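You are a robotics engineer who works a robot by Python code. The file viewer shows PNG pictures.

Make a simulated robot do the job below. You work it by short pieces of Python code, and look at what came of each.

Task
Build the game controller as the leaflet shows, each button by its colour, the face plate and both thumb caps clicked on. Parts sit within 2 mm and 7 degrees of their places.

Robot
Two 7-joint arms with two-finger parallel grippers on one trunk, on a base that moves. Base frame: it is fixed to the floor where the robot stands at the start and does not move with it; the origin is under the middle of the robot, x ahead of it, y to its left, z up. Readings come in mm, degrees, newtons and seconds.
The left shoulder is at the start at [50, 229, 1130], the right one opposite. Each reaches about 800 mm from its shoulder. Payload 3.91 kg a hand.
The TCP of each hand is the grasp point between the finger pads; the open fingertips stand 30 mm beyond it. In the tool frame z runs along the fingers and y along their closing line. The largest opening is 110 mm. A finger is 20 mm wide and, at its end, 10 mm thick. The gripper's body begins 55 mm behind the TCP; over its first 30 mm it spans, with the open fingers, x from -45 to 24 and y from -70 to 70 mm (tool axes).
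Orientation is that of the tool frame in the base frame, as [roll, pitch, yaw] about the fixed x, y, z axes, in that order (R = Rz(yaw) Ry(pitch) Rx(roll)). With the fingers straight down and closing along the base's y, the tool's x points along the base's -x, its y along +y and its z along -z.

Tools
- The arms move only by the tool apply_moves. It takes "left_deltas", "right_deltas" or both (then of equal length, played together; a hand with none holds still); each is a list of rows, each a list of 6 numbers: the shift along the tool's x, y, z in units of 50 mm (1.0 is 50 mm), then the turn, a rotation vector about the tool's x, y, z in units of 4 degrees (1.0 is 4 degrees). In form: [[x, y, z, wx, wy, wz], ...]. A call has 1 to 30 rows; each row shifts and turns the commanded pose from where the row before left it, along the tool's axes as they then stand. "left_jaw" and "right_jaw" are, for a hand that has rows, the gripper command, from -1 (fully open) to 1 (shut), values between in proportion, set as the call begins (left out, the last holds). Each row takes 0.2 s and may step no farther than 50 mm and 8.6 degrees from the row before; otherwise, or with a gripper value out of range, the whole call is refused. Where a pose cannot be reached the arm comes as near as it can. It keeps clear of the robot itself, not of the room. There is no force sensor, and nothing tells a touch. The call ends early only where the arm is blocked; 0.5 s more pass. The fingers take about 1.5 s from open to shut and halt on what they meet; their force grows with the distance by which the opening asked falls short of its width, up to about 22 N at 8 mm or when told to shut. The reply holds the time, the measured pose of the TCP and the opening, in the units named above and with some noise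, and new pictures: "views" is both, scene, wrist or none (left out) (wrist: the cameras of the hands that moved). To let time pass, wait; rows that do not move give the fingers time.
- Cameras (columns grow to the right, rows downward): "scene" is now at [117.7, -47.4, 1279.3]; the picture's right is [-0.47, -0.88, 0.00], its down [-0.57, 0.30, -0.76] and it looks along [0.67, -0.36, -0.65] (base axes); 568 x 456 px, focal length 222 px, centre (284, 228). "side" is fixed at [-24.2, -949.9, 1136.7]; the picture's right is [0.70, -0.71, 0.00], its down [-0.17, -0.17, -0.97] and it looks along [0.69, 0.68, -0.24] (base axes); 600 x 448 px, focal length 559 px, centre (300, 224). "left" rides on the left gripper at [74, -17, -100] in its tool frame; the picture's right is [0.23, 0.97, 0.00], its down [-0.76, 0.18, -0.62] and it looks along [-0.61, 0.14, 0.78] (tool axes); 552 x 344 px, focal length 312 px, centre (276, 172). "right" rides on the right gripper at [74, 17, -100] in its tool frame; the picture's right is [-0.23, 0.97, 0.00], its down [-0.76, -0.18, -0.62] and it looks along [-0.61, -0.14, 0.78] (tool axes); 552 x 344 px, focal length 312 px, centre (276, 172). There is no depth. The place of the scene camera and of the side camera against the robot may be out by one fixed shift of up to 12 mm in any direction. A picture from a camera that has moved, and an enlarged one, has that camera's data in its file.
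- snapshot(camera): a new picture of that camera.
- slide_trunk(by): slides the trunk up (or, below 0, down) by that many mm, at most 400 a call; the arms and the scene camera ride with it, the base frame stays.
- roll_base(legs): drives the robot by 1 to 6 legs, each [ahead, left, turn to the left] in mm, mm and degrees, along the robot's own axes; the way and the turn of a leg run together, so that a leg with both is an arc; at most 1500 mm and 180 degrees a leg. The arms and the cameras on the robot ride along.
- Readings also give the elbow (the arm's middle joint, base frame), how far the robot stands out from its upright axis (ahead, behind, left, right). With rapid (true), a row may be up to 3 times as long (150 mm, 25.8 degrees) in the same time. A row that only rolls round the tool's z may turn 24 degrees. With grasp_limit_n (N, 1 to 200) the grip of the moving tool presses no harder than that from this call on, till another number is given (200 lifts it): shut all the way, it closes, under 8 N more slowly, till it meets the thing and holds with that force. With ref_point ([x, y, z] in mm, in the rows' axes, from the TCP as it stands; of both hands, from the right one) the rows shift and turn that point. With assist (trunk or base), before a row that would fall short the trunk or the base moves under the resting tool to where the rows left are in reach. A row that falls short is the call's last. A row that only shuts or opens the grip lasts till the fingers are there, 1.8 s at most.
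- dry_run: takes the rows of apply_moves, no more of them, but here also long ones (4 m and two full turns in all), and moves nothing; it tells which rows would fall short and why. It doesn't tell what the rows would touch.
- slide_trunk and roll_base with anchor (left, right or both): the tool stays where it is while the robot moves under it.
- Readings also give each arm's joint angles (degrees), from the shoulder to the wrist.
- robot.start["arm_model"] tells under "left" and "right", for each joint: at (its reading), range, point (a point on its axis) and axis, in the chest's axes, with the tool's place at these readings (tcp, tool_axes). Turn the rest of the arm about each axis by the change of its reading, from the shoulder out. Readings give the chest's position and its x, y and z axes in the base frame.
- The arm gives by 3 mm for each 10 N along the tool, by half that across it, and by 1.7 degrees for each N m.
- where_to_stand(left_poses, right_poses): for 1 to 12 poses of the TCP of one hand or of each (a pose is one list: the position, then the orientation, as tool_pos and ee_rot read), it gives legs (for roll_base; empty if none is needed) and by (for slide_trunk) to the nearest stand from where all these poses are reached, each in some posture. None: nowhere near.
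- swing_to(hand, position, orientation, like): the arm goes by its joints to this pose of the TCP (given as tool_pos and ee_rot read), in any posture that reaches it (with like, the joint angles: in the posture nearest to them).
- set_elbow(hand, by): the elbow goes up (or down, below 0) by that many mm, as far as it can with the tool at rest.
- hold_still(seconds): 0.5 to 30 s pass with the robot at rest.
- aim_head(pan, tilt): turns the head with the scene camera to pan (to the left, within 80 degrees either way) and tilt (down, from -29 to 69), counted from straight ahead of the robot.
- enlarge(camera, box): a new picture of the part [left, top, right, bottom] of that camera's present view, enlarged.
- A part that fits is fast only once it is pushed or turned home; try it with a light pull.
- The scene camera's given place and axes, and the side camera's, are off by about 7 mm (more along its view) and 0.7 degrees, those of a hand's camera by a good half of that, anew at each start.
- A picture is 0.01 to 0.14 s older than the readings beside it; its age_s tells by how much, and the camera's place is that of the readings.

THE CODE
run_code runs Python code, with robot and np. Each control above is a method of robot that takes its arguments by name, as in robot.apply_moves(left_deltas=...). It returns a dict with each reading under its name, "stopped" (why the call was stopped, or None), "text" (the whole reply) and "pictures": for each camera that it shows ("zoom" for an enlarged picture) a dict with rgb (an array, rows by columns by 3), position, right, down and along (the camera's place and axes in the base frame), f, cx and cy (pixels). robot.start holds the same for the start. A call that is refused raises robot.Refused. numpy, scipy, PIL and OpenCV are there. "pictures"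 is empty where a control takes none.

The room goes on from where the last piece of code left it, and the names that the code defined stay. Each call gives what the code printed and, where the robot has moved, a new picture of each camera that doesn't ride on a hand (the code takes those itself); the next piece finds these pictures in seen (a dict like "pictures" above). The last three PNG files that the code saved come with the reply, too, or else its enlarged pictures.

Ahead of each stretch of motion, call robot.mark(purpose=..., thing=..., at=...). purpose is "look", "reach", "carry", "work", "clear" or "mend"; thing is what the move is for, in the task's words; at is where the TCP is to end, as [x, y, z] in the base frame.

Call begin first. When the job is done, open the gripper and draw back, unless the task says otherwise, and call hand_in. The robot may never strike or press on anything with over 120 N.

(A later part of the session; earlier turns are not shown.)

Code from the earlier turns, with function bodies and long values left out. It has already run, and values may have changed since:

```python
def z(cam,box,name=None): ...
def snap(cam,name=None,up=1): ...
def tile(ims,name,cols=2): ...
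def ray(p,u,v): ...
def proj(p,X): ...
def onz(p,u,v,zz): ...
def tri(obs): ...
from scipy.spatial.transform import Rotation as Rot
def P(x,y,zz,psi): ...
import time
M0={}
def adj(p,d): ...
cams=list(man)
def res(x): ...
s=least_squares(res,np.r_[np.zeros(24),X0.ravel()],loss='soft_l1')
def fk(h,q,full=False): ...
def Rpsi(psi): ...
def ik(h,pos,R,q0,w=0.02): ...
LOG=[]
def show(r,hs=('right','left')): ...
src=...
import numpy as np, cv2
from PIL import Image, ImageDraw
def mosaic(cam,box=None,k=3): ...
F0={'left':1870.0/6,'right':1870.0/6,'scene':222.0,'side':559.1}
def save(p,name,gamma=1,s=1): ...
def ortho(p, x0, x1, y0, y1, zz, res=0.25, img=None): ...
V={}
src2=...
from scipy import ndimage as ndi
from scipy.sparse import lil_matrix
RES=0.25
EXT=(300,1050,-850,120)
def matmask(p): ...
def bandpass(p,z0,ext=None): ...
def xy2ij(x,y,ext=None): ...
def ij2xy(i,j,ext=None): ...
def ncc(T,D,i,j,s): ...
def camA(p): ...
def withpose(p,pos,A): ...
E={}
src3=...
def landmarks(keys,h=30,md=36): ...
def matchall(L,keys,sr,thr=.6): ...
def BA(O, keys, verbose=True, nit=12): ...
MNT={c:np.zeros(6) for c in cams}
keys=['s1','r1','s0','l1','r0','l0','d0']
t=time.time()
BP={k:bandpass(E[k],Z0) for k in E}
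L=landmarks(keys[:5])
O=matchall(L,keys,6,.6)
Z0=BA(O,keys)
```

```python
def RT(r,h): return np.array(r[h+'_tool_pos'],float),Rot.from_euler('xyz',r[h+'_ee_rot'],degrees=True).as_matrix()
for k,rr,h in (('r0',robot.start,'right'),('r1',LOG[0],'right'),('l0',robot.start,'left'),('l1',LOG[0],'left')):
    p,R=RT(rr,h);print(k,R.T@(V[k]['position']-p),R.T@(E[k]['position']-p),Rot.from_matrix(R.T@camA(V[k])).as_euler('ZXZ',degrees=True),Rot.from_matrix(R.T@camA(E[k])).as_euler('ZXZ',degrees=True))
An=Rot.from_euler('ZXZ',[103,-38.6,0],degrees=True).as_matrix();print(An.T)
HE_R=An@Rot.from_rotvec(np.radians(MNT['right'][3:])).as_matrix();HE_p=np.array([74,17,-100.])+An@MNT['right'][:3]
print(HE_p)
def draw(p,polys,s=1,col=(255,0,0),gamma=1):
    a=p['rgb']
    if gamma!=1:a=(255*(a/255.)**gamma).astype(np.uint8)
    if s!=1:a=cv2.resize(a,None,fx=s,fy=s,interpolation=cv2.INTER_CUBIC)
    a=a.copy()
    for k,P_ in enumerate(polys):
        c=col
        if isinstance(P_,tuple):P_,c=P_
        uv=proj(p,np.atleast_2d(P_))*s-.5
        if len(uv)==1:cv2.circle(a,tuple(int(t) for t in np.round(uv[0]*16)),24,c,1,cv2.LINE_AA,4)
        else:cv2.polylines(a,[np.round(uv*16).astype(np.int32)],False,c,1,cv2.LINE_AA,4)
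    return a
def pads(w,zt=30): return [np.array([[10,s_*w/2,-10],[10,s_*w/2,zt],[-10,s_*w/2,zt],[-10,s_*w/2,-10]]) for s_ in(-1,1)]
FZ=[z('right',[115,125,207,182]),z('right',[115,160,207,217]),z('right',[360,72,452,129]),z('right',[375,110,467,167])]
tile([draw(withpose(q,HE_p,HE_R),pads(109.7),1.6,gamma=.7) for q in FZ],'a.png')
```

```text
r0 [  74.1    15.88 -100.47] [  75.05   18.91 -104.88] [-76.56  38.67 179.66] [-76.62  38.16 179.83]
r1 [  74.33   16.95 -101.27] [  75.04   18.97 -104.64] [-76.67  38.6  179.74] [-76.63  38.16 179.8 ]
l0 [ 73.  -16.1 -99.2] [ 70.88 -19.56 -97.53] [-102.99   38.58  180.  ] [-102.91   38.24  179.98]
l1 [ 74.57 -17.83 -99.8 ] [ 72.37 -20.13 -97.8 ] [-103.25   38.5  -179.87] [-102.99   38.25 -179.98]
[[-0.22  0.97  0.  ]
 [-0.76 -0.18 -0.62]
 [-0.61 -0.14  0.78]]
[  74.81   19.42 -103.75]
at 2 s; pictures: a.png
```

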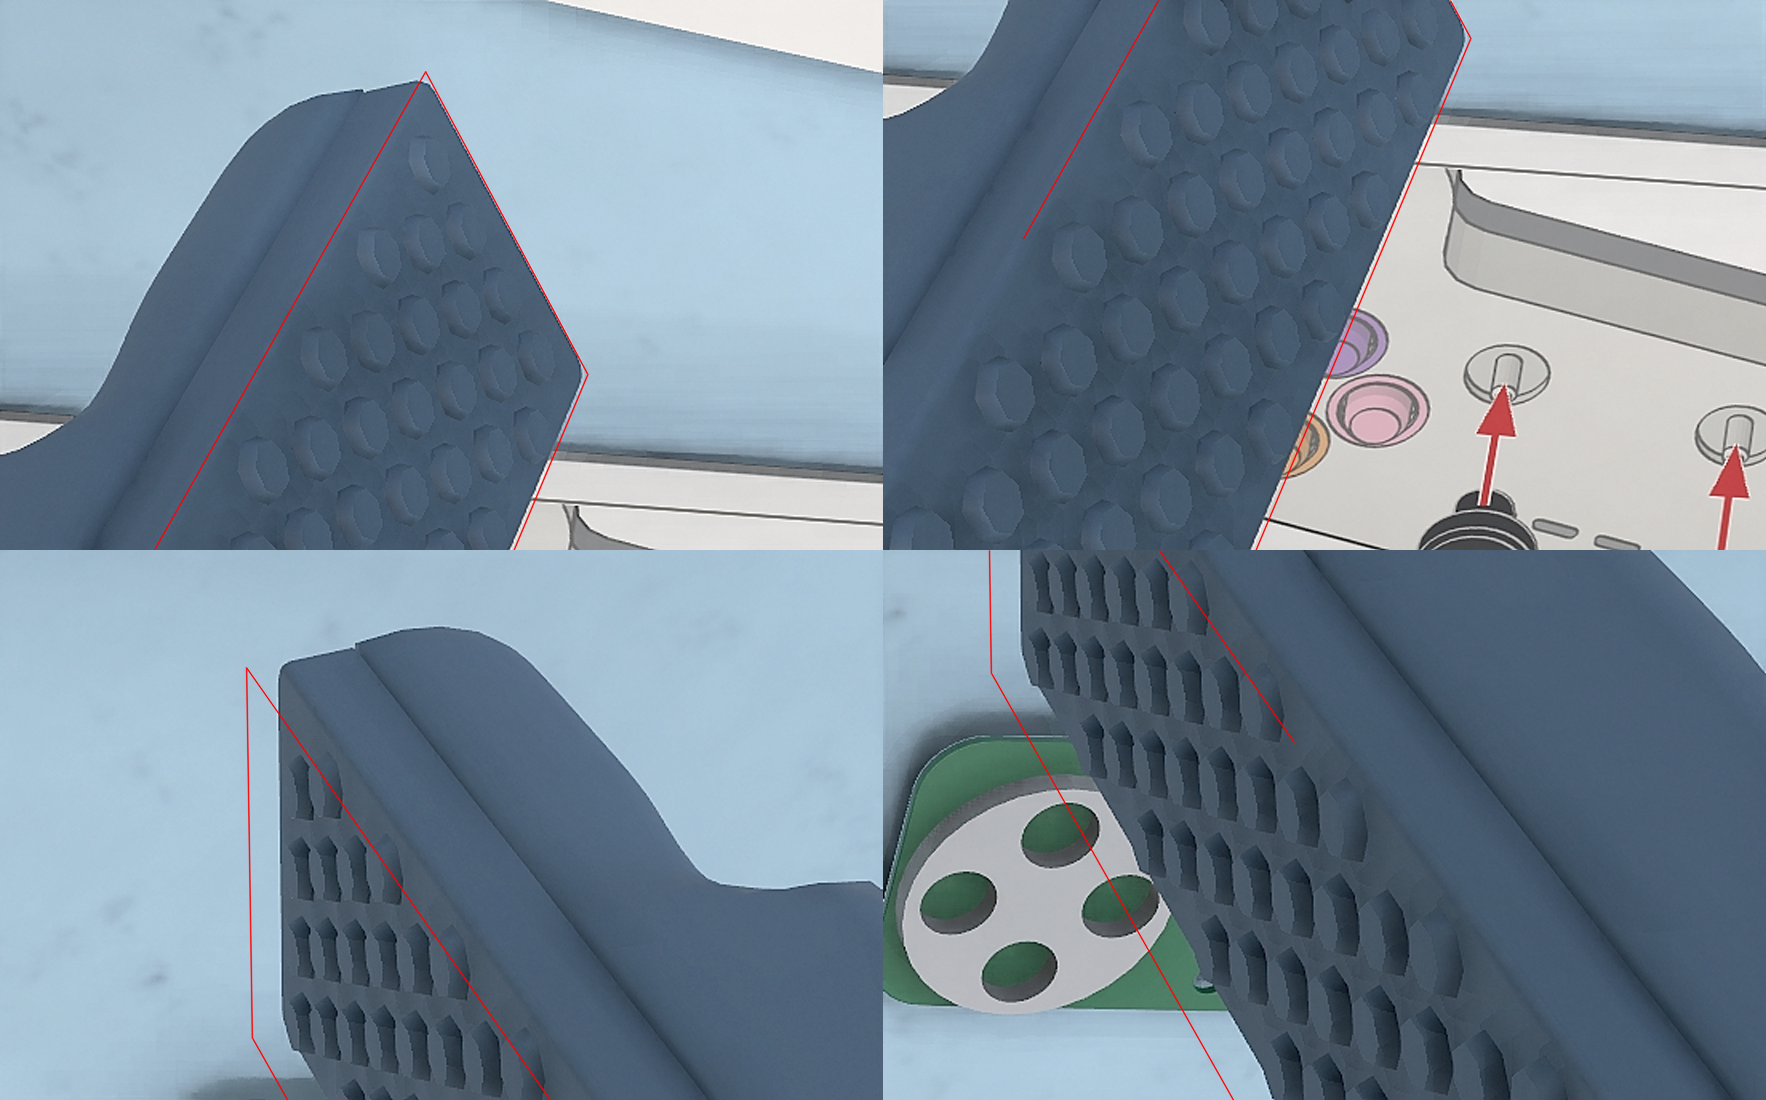

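```python
CH=np.array([251.3,19.5,1130.3])
ql=np.array(LOG[0]['left_joint angles'])
AnL=Rot.from_euler('ZXZ',[-103,38.6,180],degrees=True).as_matrix();pL=np.array([74,-17,-100.])
tgt=np.array([605,-125,820.])
dc=AnL@np.array([0,(110-172)/311.7,1]);dc/=np.linalg.norm(dc)
rng=np.random.default_rng(0)
for cp in ([560,230,1010],[520,200,1020]):
  cp=np.array(cp,float);dw=(tgt-cp)/np.linalg.norm(tgt-cp)
  R0_=Rot.align_vectors([dw,[0,0,-1]],[dc,[1,0,0]],weights=[1e6,1])[0].as_matrix()
  for roll in range(-120,121,30):
    R=Rot.from_rotvec(dw*np.radians(roll)).as_matrix()@R0_;p=cp-R@pL
    best=None
    for q0 in [ql,[40,50,-40,100,-90,60,-90],[0,50,0,100,90,60,0],[0,50,0,100,-90,60,0],[30,60,-60,100,0,0,0]]:
        q,e=ik('left',p-CH,R,np.array(q0,float))
        if e<1 and(best is None or np.abs(q-ql).max()<np.abs(best-ql).max()):best=q
    print(roll,p.round(0),Rot.from_matrix(R).as_euler('xyz',degrees=True).round(0),None if best is None else (best.round(0),(fk('left',best,True)[2][[3,5]]+CH).round(0).tolist()))
```

```text
-120 [588. 131. 939.] [-100.  -37.  174.] (array([  35.,   61.,  -55.,  113.,  -34.,   57., -144.]), [[404.0, 512.0, 1002.0], [628.0, 315.0, 964.0]])
-90 [594. 127. 947.] [-109.  -12.  163.] (array([  40.,   55.,  -52.,  111.,  -47.,   68., -155.]), [[433.0, 495.0, 995.0], [658.0, 295.0, 1007.0]])
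-60 [595. 122. 957.] [-122.   11.  149.] (array([  35.,   43.,  -34.,  114.,  -68.,   86., -162.]), [[449.0, 453.0, 949.0], [661.0, 269.0, 1057.0]])
-30 [590. 116. 966.] [-143.   28.  128.] (array([ 131.,   41., -147.,  121.,  -13.,   38.,  132.]), [[495.0, 443.0, 1275.0], [635.0, 243.0, 1100.0]])
0 [580. 113. 970.] [-173.   35.   97.] (array([ 138.,   40., -147.,  131.,  -35.,   25.,  131.]), [[477.0, 442.0, 1299.0], [588.0, 224.0, 1124.0]])
30 [569. 111. 970.] [157.  28.  67.] (array([  25.,   23.,  -19.,  143., -116.,  111.,  139.]), [[441.0, 363.0, 877.0], [532.0, 217.0, 1124.0]])
60 [559. 113. 965.] [136.  11.  45.] None
90 [553. 117. 957.] [122. -12.  31.] None
120 [553. 122. 947.] [113. -37.  21.] None
-120 [560. 108. 944.] [-103.  -38. -177.] (array([  36.,   67.,  -61.,  125.,  -36.,   40., -140.]), [[390.0, 527.0, 1024.0], [575.0, 295.0, 978.0]])
-90 [566. 105. 952.] [-111.  -13.  171.] (array([  45.,   62.,  -61.,  123.,  -50.,   52., -148.]), [[423.0, 514.0, 1024.0], [609.0, 278.0, 1020.0]])
-60 [568. 100. 962.] [-124.    9.  156.] (array([  55.,   58.,  -62.,  124.,  -63.,   61., -156.]), [[454.0, 501.0, 1033.0], [615.0, 250.0, 1068.0]])
-30 [563.  93. 970.] [-145.   26.  134.] (array([  46.,   46.,  -44.,  130.,  -83.,   80., -163.]), [[472.0, 463.0, 984.0], [594.0, 218.0, 1110.0]])
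0 [555.  88. 975.] [-173.   33.  105.] (array([ 143.,   32., -147.,  138.,  -44.,   15.,  155.]), [[477.0, 402.0, 1335.0], [550.0, 192.0, 1134.0]])
30 [544.  85. 975.] [158.  26.  75.] None
60 [534.  86. 970.] [138.   9.  53.] None
90 [527.  89. 961.] [125. -13.  38.] None
120 [526.  95. 952.] [116. -38.  26.] None
at 2 s; pictures: none, as the robot has not moved
```

```python
def crop(p,X,half,out=600):
    # virtual crop round world point X, half = half size in mm
    uv=proj(p,X);d=(np.array(X)-p['position'])@p['along'];hp=np.array(half)*p['f']/d*np.ones(2);s_=out/(2*hp[0])
    M=np.array([[s_,0,-(uv[0]-hp[0])*s_+.5*s_-.5],[0,s_,-(uv[1]-hp[1])*s_+.5*s_-.5]])
    q=dict(p);q['rgb']=cv2.warpAffine(p['rgb'],M,(out,int(out*hp[1]/hp[0])),flags=cv2.INTER_CUBIC)
    q['f']=p['f']*s_;q['cx']=(p['cx']-(uv[0]-hp[0]))*s_;q['cy']=(p['cy']-(uv[1]-hp[1]))*s_;return q
def gam(p,g): return (255*((p['rgb'] if isinstance(p,dict) else p)/255.)**g).astype(np.uint8)
cs_=[605,-125,810]
Q={'s1':crop(E['s1'],cs_,(100,70),1600),'d0':crop(E['d0'],cs_,(60,35),1600),'l0':crop(E['l0'],cs_,(105,90),1400)}
save(Q['s1'],'a.png',.6);save(Q['d0'],'b.png',.55);save(Q['l0'],'c.png',.6)
```

```text
at 2 s; pictures: a.png, b.png, c.png
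```

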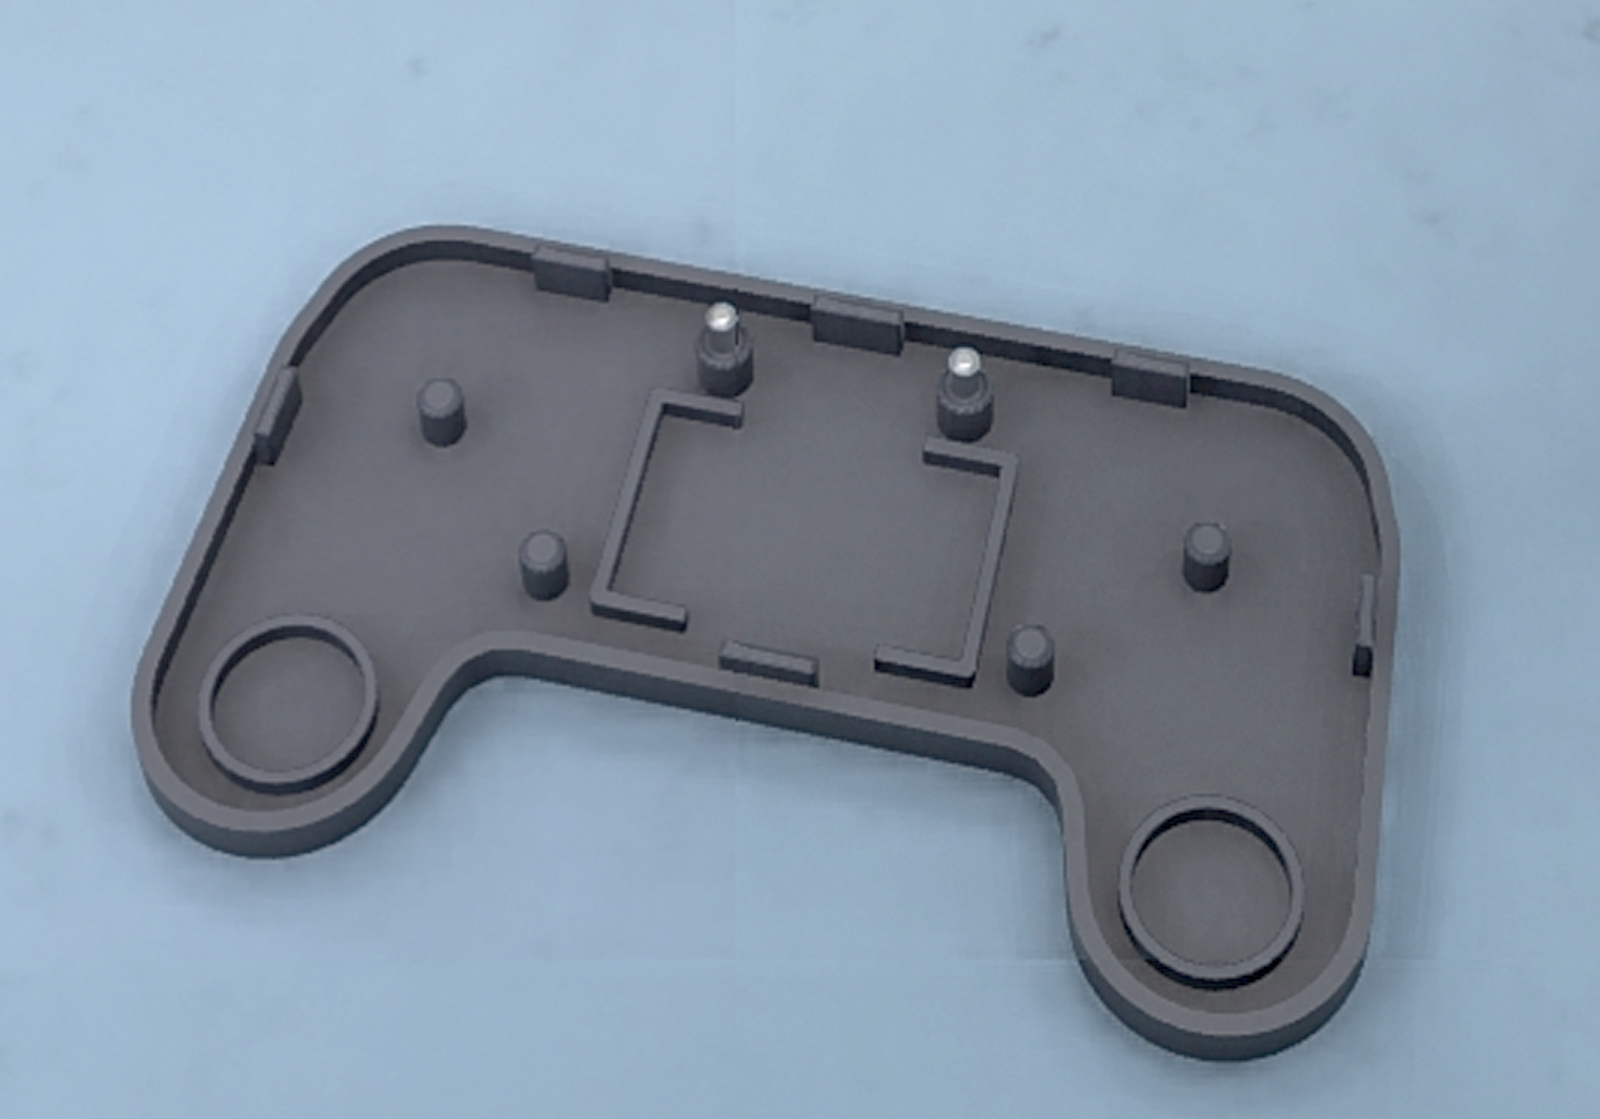

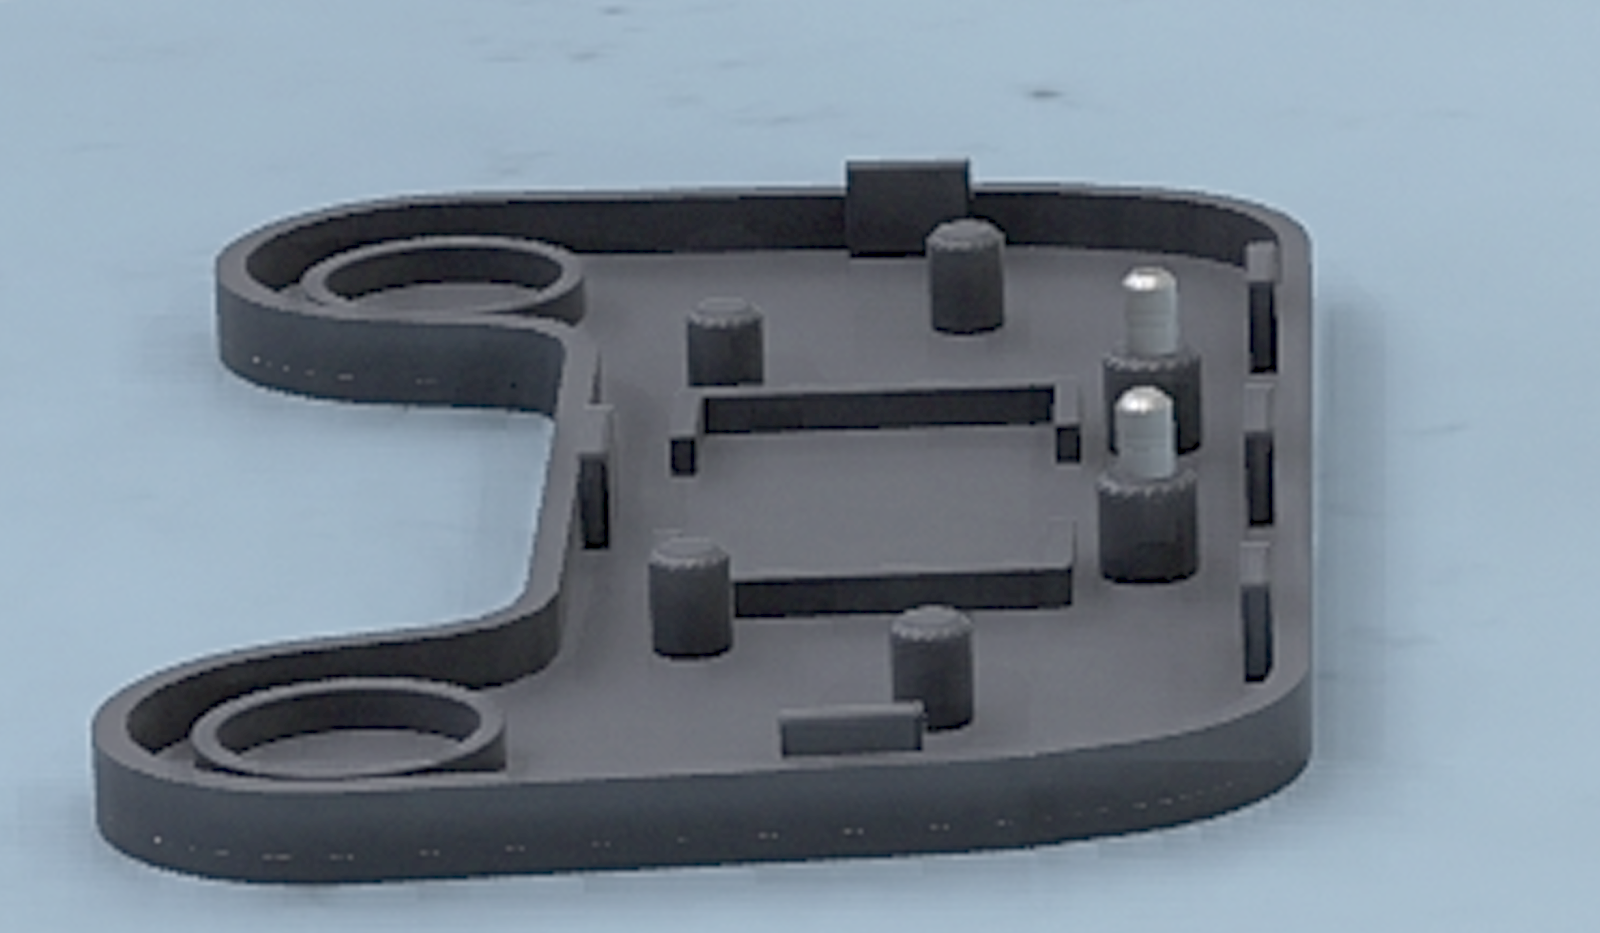

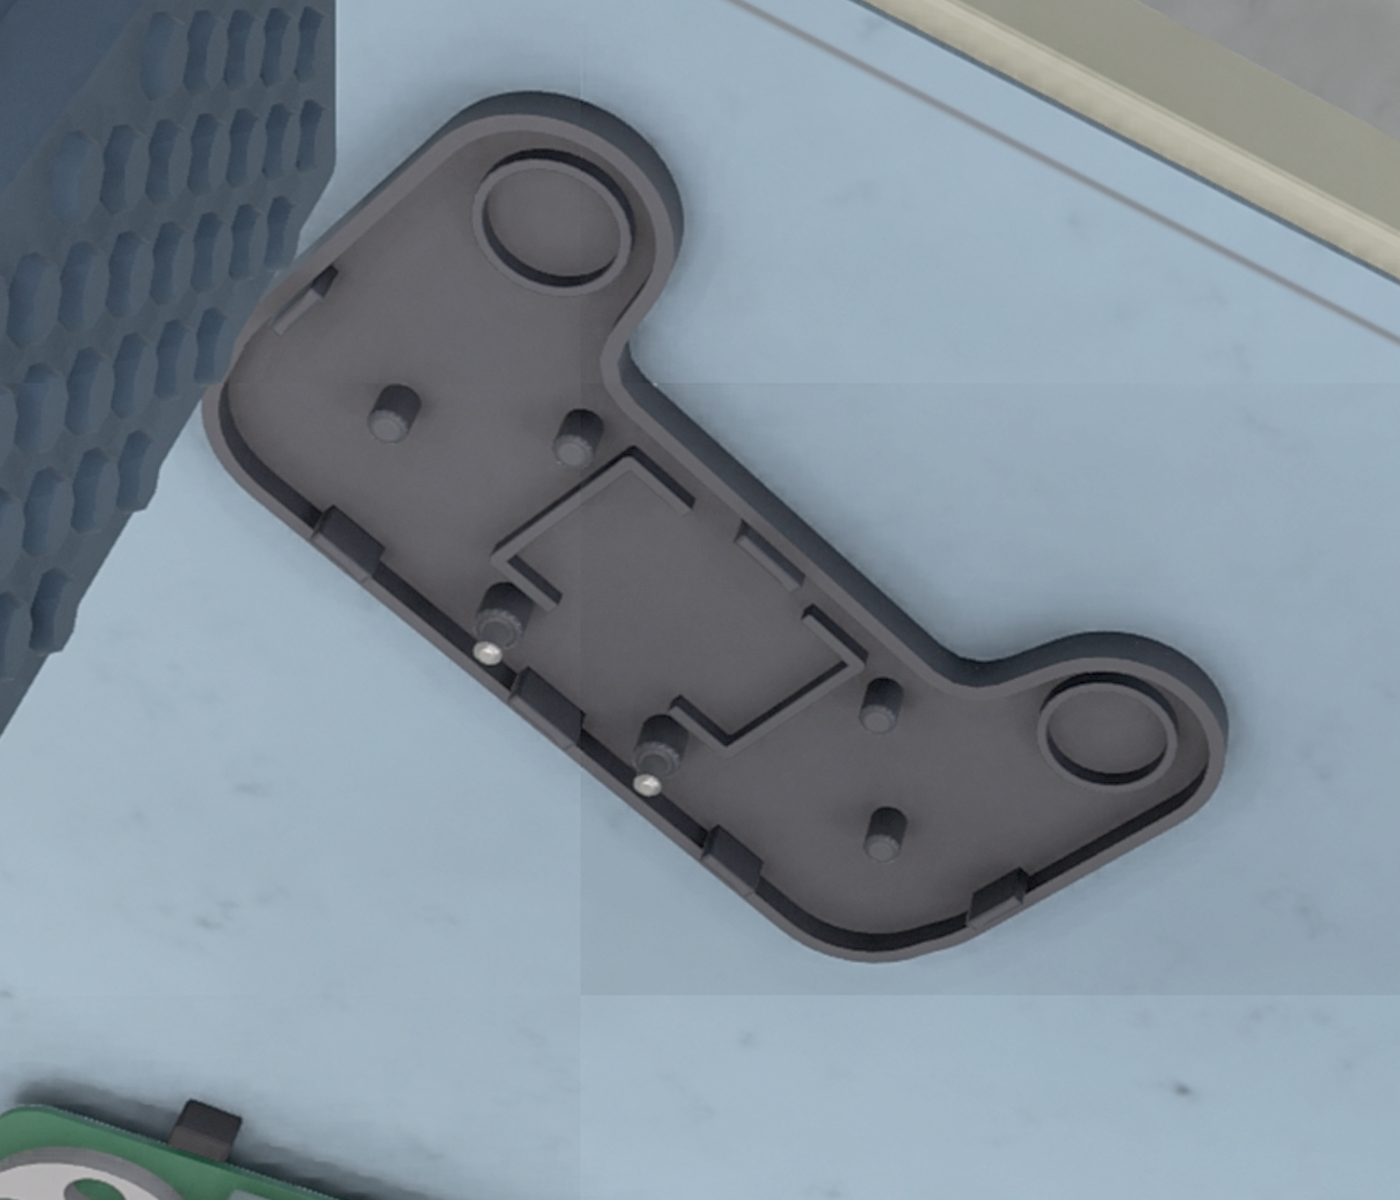

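```python
F={'pinL':dict(s1=(721,314),d0=(1150,272),l0=(647,786)),'pinR':dict(s1=(964,358),d0=(1143,391),l0=(487,654)),
'postL':dict(s1=(439,394),d0=(965,227),l0=(882,848)),'postR':dict(s1=(1208,539),d0=(931,613),l0=(388,429)),
'post2L':dict(s1=(542,546),d0=(724,303),l0=(877,719)),'post2R':dict(s1=(1031,641),d0=(689,544),l0=(573,454)),
'ringL':dict(s1=(288,698),d0=(443,275),l0=(1107,738)),'ringR':dict(s1=(1211,888),d0=(349,727),l0=(552,229)),
'bayTL':dict(s1=(664,404),d0=(1052,388),l0=(727,743)),'bayBL':dict(s1=(607,591),d0=(703,397),l0=(849,665)),
'bayTR':dict(s1=(1001,467),l0=(507,563)),'bayBR':dict(s1=(963,660),l0=(629,472)),
'tabT':dict(s1=(857,306),d0=(1258,408),l0=(544,724)),'tabB':dict(s1=(768,652),d0=(596,430),l0=(768,565)),
'tabL':dict(s1=(273,400),d0=(908,162),l0=(995,911)),'tabR':dict(s1=(1367,611),d0=(851,709),l0=(298,311)),
'pinbaseR':dict(s1=(965,395),d0=(1147,476),l0=(499,627))}
FP={}
for n,o in F.items():FP[n],e=tri([(Q[k],*uv) for k,uv in o.items()]);print(n,FP[n],e)
ex=sum(FP[a+'R']-FP[a+'L'] for a in('pin','post','post2','ring'));ex[2]=0;ex/=np.linalg.norm(ex);ey=np.cross([0,0,1],ex)
O_=(FP['postL']+FP['postR'])/2;O_[2]=Z0
print('ex',ex,'up heading',np.degrees(np.arctan2(ey[1],ey[0])),O_)
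RS=np.array([ex,ey,[0,0,1]]).T
for n in FP:print(n,RS.T@(FP[n]-O_))
# rim height from side view
for uv in [(1310,660),(1310,750)]: pass
def hgt(p,top,bot):
    B=onz(p,*bot,Z0);o,d=ray(p,*top);t_=np.dot(B[:2]-o[:2],d[:2])/np.dot(d[:2],d[:2]);return (o+t_*d)[2]-Z0,RS.T@(B-O_)
print(hgt(Q['d0'],(400,792),(402,881)),hgt(Q['s1'],(760,693),(762,725)))
print(RS.T@(onz(Q['s1'],760,693,Z0+7)-O_),RS.T@(onz(Q['s1'],1000,326,Z0+7)-O_))
for a,b in (((1133,888),(1290,888)),):print('ring inner',np.linalg.norm(onz(Q['s1'],*a,FP['ringR'][2])-onz(Q['s1'],*b,FP['ringR'][2])))
o1=ortho(E['r1'],500,920,-620,-250,Z0+12,.3);o2=ortho(E['s0'],400,650,-740,-480,Z0+7,.25)
save(o1,'a.png');save(o2,'b.png')
tile([crop(E['d0'],[571,-548,810],(20,15),600),crop(E['s1'],[571,-548,810],(20,15),600),crop(E['r1'],[571,-548,810],(20,15),600),crop(E['s1'],[877,-319,810],(20,15),600)],'c.png')
```

```text
pinL [ 635.47 -129.21  819.42] [0.14, 0.18, 0.29]
pinR [ 614.89 -153.71  819.63] [0.15, 0.16, 0.3]
postL [645.49 -93.53 813.56] [0.17, 0.37, 0.52]
postR [ 581.7  -170.1   813.68] [0.1, 0.28, 0.33]
post2L [619.59 -96.68 813.61] [0.26, 0.29, 0.53]
post2R [ 580.12 -144.08  813.65] [0.17, 0.14, 0.29]
ringL [618.52 -61.95 809.18] [0.04, 0.15, 0.11]
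ringR [ 545.79 -149.22  808.99] [0.18, 0.19, 0.03]
bayTL [ 633.4  -119.46  808.67] [0.2, 0.1, 0.29]
bayBL [ 613.26 -102.22  808.84] [0.07, 0.05, 0.03]
bayTR [ 604.41 -153.35  810.1 ] [0.04, 0.04]
bayBR [ 583.33 -136.44  810.8 ] [0.05, 0.05]
tabT [ 631.75 -146.56  813.3 ] [0.4, 0.12, 0.3]
tabB [ 593.83 -115.18  813.35] [0.35, 0.17, 0.18]
tabL [654.95 -74.49 813.21] [0.24, 0.26, 0.44]
tabR [ 564.62 -182.58  813.27] [0.11, 0.38, 0.29]
pinbaseR [ 614.61 -153.61  812.88] [0.51, 0.56, 0.05]
ex [-0.64 -0.77  0.  ] up heading -39.819848780444715 [ 613.6  -131.82  803.56]
pinL [-16.01  15.13  15.86]
pinR [15.99 15.02 16.07]
postL [-49.83  -0.02  10.  ]
postR [49.83  0.02 10.12]
post2L [-30.82 -17.9   10.06]
post2R [ 30.86 -17.86  10.09]
ringL [-56.81 -40.96   5.62]
ringR [ 56.79 -40.93   5.43]
bayTL [-22.17   7.29   5.11]
bayBL [-22.52 -19.22   5.28]
bayTR [22.42  6.73  6.55]
bayBR [ 22.94 -20.29   7.24]
tabT [-0.3  23.38  9.74]
tabB [ -0.12 -25.84   9.79]
tabL [-70.51  -4.95   9.66]
tabR [70.36 -5.11  9.71]
pinbaseR [16.09 14.73  9.32]
(np.float64(6.535270038431349), array([ 75.02, -36.17,   0.  ])) (np.float64(7.644376086546117), array([ -0.28, -29.67,   0.  ]))
[ -0.36 -29.32   7.  ] [18.38 26.45  7.  ]
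ring inner 18.370166164864486
at 2 s; pictures: a.png, b.png, c.png
```

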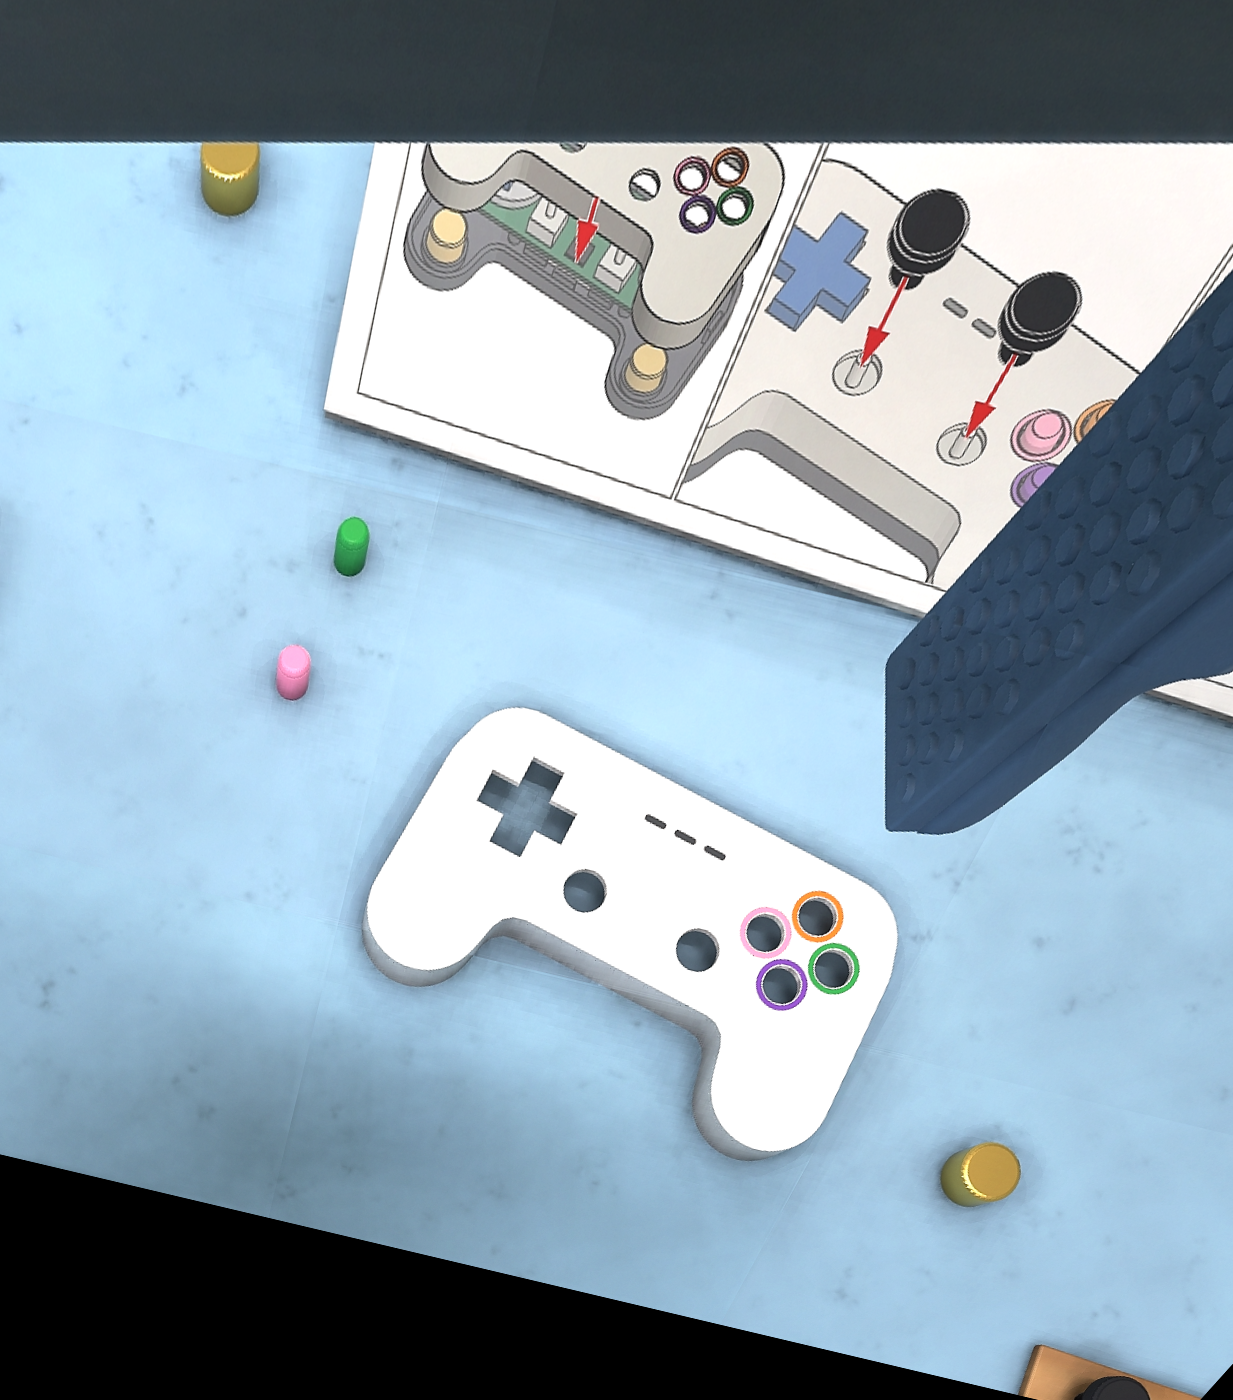

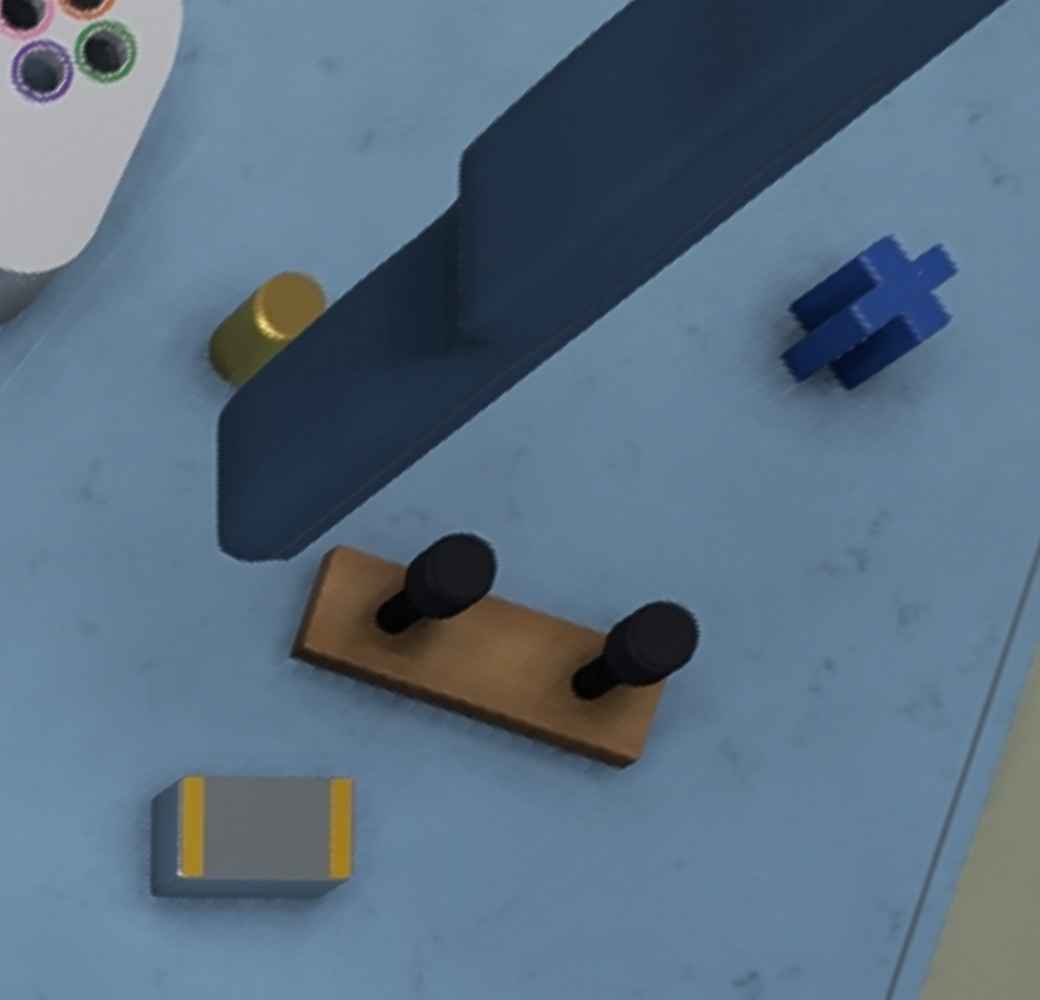

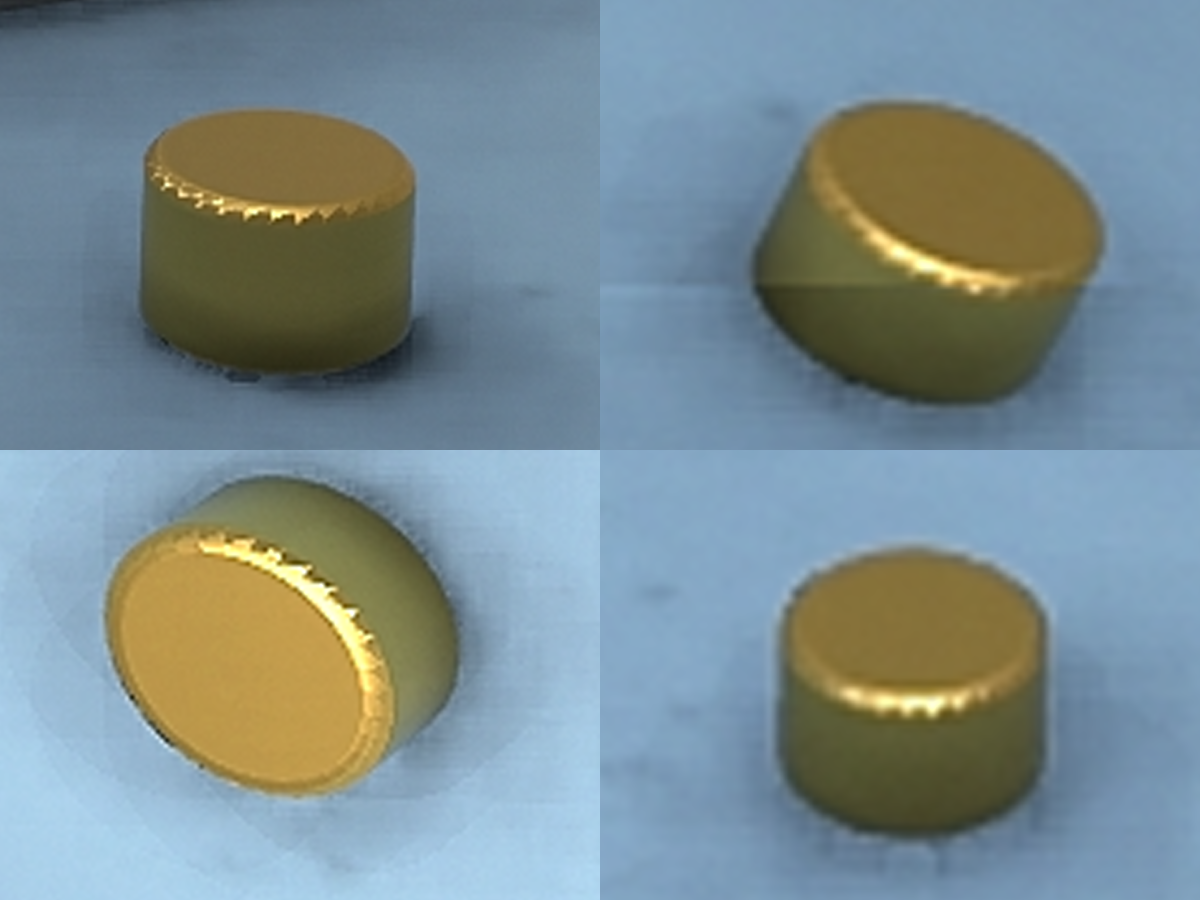

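```python
cp=np.array([550,280,1035.]);dw=(tgt-cp)/np.linalg.norm(tgt-cp)
R0_=Rot.align_vectors([dw,[0,0,-1]],[dc,[1,0,0]],weights=[1e6,1])[0].as_matrix()
RL=Rot.from_rotvec(dw*np.radians(-65)).as_matrix()@R0_;pLp=cp-RL@pL
qL,e=ik('left',pLp-CH,RL,np.array([70,60,-75,115,-55,60,-150.]));print(pLp,Rot.from_matrix(RL).as_euler('xyz',degrees=True),qL,e)
for t_ in np.linspace(0,1,6):
    p,R,pts=fk('left',ql+(qL-ql)*t_,True);print((p+CH).round(),[(p+CH+R@[0,s_*65,30]).round().tolist() for s_ in(-1,1)],(pts[3]+CH).round())
qr=np.array(LOG[0]['right_joint angles'])
pR=np.array([568.5,-547.5,905.])
qR,e=ik('right',pR-CH,Rpsi(-90),np.array([35,75,-45,100,-100,80,-95.]));print(qR,e)
for t_ in np.linspace(0,1,6):
    p,R,pts=fk('right',qr+(qR-qr)*t_,True);print((p+CH).round(),Rot.from_matrix(R).as_euler('xyz',degrees=True).round(),(pts[3]+CH).round())
def rows_between(p0,R0,p1,R1,n):
    rv=Rot.from_matrix(R0.T@R1).as_rotvec();rows=[];R=R0
    for i in range(n):
        rows.append(list(R.T@(p1-p0)/n/50)+list(np.degrees(rv)/n/4));R=R@Rot.from_rotvec(rv/n).as_matrix()
    return rows
p0=np.array([574.3,-336,1065.2])
rows=rows_between(p0,Rpsi(0),pR,Rpsi(-90),11)+rows_between(pR,Rpsi(-90),np.array([546,-149,870.]),Rpsi(-90),9)+rows_between(np.array([546,-149,870.]),Rpsi(-90),np.array([875,-318,860.]),Rpsi(-30),9)
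print(robot.dry_run(right_deltas=rows)['text'])
```

```text
[585.92 172.53 980.92] [-119.41    7.24  152.51] [  51.1    64.12  -54.23  114.61  -47.11   75.04 -172.  ] 0.024059821567397652
[ 601.  -21. 1124.] [[601.0, -86.0, 1094.0], [601.0, 44.0, 1094.0]] [ 597.  266. 1225.]
[ 611.   14. 1095.] [[594.0, -55.0, 1082.0], [615.0, 70.0, 1050.0]] [ 600.  328. 1166.]
[ 615.   52. 1064.] [[588.0, -15.0, 1072.0], [619.0, 94.0, 1006.0]] [ 579.  386. 1112.]
[ 612.   92. 1034.] [[582.0, 31.0, 1059.0], [615.0, 118.0, 967.0]] [ 539.  439. 1069.]
[ 602.  133. 1006.] [[572.0, 79.0, 1042.0], [607.0, 144.0, 935.0]] [ 485.  485. 1046.]
[586. 173. 981.] [[554.0, 123.0, 1022.0], [597.0, 174.0, 910.0]] [ 425.  520. 1045.]
[ 38.1  102.   -53.93  97.53 -82.32  73.86 -92.3 ] 0.007091755667909028
[ 574. -336. 1065.] [ 180.   -0. -180.] [ 326. -504. 1226.]
[ 589. -375. 1043.] [178.   0. 161.] [ 314. -507. 1219.]
[ 596. -418. 1015.] [177.  -1. 142.] [ 303. -510. 1210.]
[ 596. -463.  982.] [177.  -1. 124.] [ 294. -512. 1199.]
[ 586. -506.  945.] [178.  -1. 106.] [ 286. -514. 1188.]
[ 569. -547.  905.] [-180.    0.   90.] [ 281. -516. 1176.]
every row is in reach
at 2 s; pictures: scene, side
```

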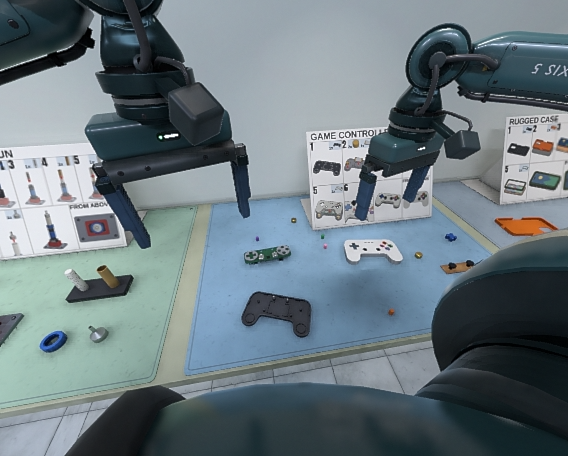

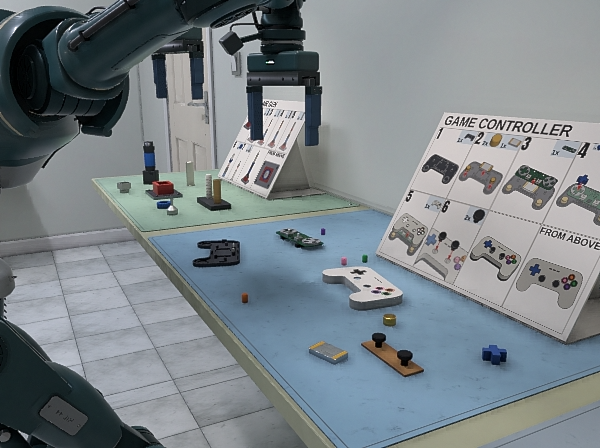

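```python
src4='''
from scipy.spatial.transform import Slerp
def jawof(w): return float(np.clip(1-w/55.,-1,1))
def plan(h,wps,vmax=45,acc=14,blend=25,n=None,wmax=8.0,wacc=3.0):
    Ps=[CMD[h][0]]+[np.array(w[0],float) for w in wps];Rs=[CMD[h][1]]
    for w in wps: Rs.append(Rs[-1] if w[1] is None else (Rpsi(w[1]) if np.isscalar(w[1]) else w[1]))
    # 6-D points: position and rotation vector (world) from the first
    rv=[np.zeros(3)]
    for a,b in zip(Rs[:-1],Rs[1:]): rv.append(np.degrees(Rot.from_matrix(b@Rs[0].T).as_rotvec()))
    kk=vmax/wmax;X=np.c_[np.array(Ps),np.array(rv)*kk];nrm=lambda d:np.maximum(np.linalg.norm(d[...,:3],axis=-1),np.linalg.norm(d[...,3:],axis=-1))
    pts=[X[0]]
    for i in range(1,len(X)-1):
        a,b=X[i-1]-X[i],X[i+1]-X[i];la,lb=nrm(a),nrm(b)
        A=X[i]+a*min(blend/max(la,1e-9),.5);B=X[i]+b*min(blend/max(lb,1e-9),.5)
        for t_ in np.linspace(0,1,15):pts.append((1-t_)**2*A+2*t_*(1-t_)*X[i]+t_*t_*B)
    pts.append(X[-1]);pts=np.array(pts);S=np.r_[0,np.cumsum(nrm(np.diff(pts,axis=0)))];Ltot=S[-1]
    m=1
    while True:
        st=np.minimum(np.minimum((np.arange(m)+.6)*acc,(np.arange(m)[::-1]+.4)*acc),vmax)
        if st.sum()>=Ltot and (n is None or m>=n):break
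        m+=1
    ss=np.cumsum(st)/st.sum()*Ltot
    Y=np.array([np.interp(ss,S+np.arange(len(S))*1e-9,pts[:,j]) for j in range(6)]).T;Y[-1]=X[-1]
    rows=[];p,R=CMD[h]
    for y in Y:
        Rn=Rot.from_rotvec(np.radians(y[3:]/kk)).as_matrix()@Rs[0]
        rows.append([float(v) for v in np.r_[R.T@(y[:3]-p)/50,np.degrees(Rot.from_matrix(R.T@Rn).as_rotvec())/4]]);p,R=y[:3],Rn
    return rows,(p.copy(),R)
def rep(r,h='right'):
    p,R=RT(r,h);print(h,'read',p,r[h+'_ee_rot'],'w',r[h+'_gripper_width'],'| read-cmd',p-CMD[h][0],np.degrees(Rot.from_matrix(R@CMD[h][1].T).as_rotvec()),'| q',r[h+'_joint angles'],'elb',r[h+'_elbow'],'chest z',r['chest position'][2],'t',r['time_s'],'stopped',r['stopped'])
def go(wps,w=None,lim=None,dry=True,extra=0,**kw):
    global LAST
    rows,end=plan('right',wps,**kw);rows+=[[0]*6]*extra
    if dry and len(rows)>3:
        tx=robot.dry_run(right_deltas=rows)['text']
        if 'every row is in reach' not in tx: print(tx);raise RuntimeError('dry run')
    a=dict(right_deltas=rows)
    if w is not None:a['right_jaw']=jawof(w)
    if lim is not None:a['grasp_limit_n']=lim
    r=robot.apply_moves(**a);CMD['right']=end;LAST=r;LOG.append(r);CLOG.append((len(LOG)-1,end));print(len(rows),'rows',end=' ');rep(r)
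    if r['stopped']:print(r['text']);raise RuntimeError('stopped')
    return r
def grip(w,lim=None):
    global LAST
    a=dict(right_deltas=[[0]*6],right_jaw=jawof(w))
    if lim is not None:a['grasp_limit_n']=lim
    r=robot.apply_moves(**a);LAST=r;LOG.append(r);CLOG.append((len(LOG)-1,CMD['right']));rep(r);return r
'''
exec(src4)
CMD={'right':(np.array([574.0,-336.3,1065.1]),Rpsi(-0.03)),'left':(np.array([601.7,-20.6,1124.1]),Rpsi(-0.03))};CLOG=[]
RL=Rot.from_rotvec(dw*np.radians(-75)).as_matrix()@R0_;pLp=cp-RL@pL
rowsR,endR=plan('right',[([568.5,-547.5,895],-90)])
rowsL,endL=plan('left',[(pLp,RL)],n=len(rowsR))
if len(rowsL)>len(rowsR):rowsR,endR=plan('right',[([568.5,-547.5,895],-90)],n=len(rowsL))
print(len(rowsL),len(rowsR),pLp)
tx=robot.dry_run(left_deltas=rowsL,right_deltas=rowsR)['text'];print(tx)
if 'every row is in reach' in tx:
    robot.mark(purpose='reach',thing='first weight (left hand makes room)',at=[568.5,-547.5,895])
    r=robot.apply_moves(left_deltas=rowsL,right_deltas=rowsR,right_jaw=jawof(36));LAST=r;LOG.append(r)
    CMD['right']=endR;CMD['left']=endL;CLOG.append((len(LOG)-1,endR));rep(r);rep(r,'left')
    tile([snap('left'),snap('right')],'c.png',2)
```

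```text
15 15 [586.05 174.29 977.62]
every row is in reach
right read [ 568.9 -546.6  895.3] [-179.8, 0.0, 89.9] w 36.2 | read-cmd [0.4 0.9 0.3] [ 0.   0.2 -0.1] | q [-27.9, 71.3, 36.4, 97.0, -105.6, 99.0, -94.3] elb [275.3, -505.0, 1041.0] chest z 1129.7 t 5.4 stopped None
left read [588.4 174.6 977. ] [-114.7, -0.2, 157.6] w 109.9 | read-cmd [ 2.35  0.31 -0.62] [ 0.07 -0.04  0.13] | q [48.7, 64.9, -54.2, 113.4, -43.2, 73.6, -167.2] elb [417.1, 521.3, 1041.9] chest z 1129.7 t 5.4 stopped None
at 5 s; pictures: scene, side, c.png
```

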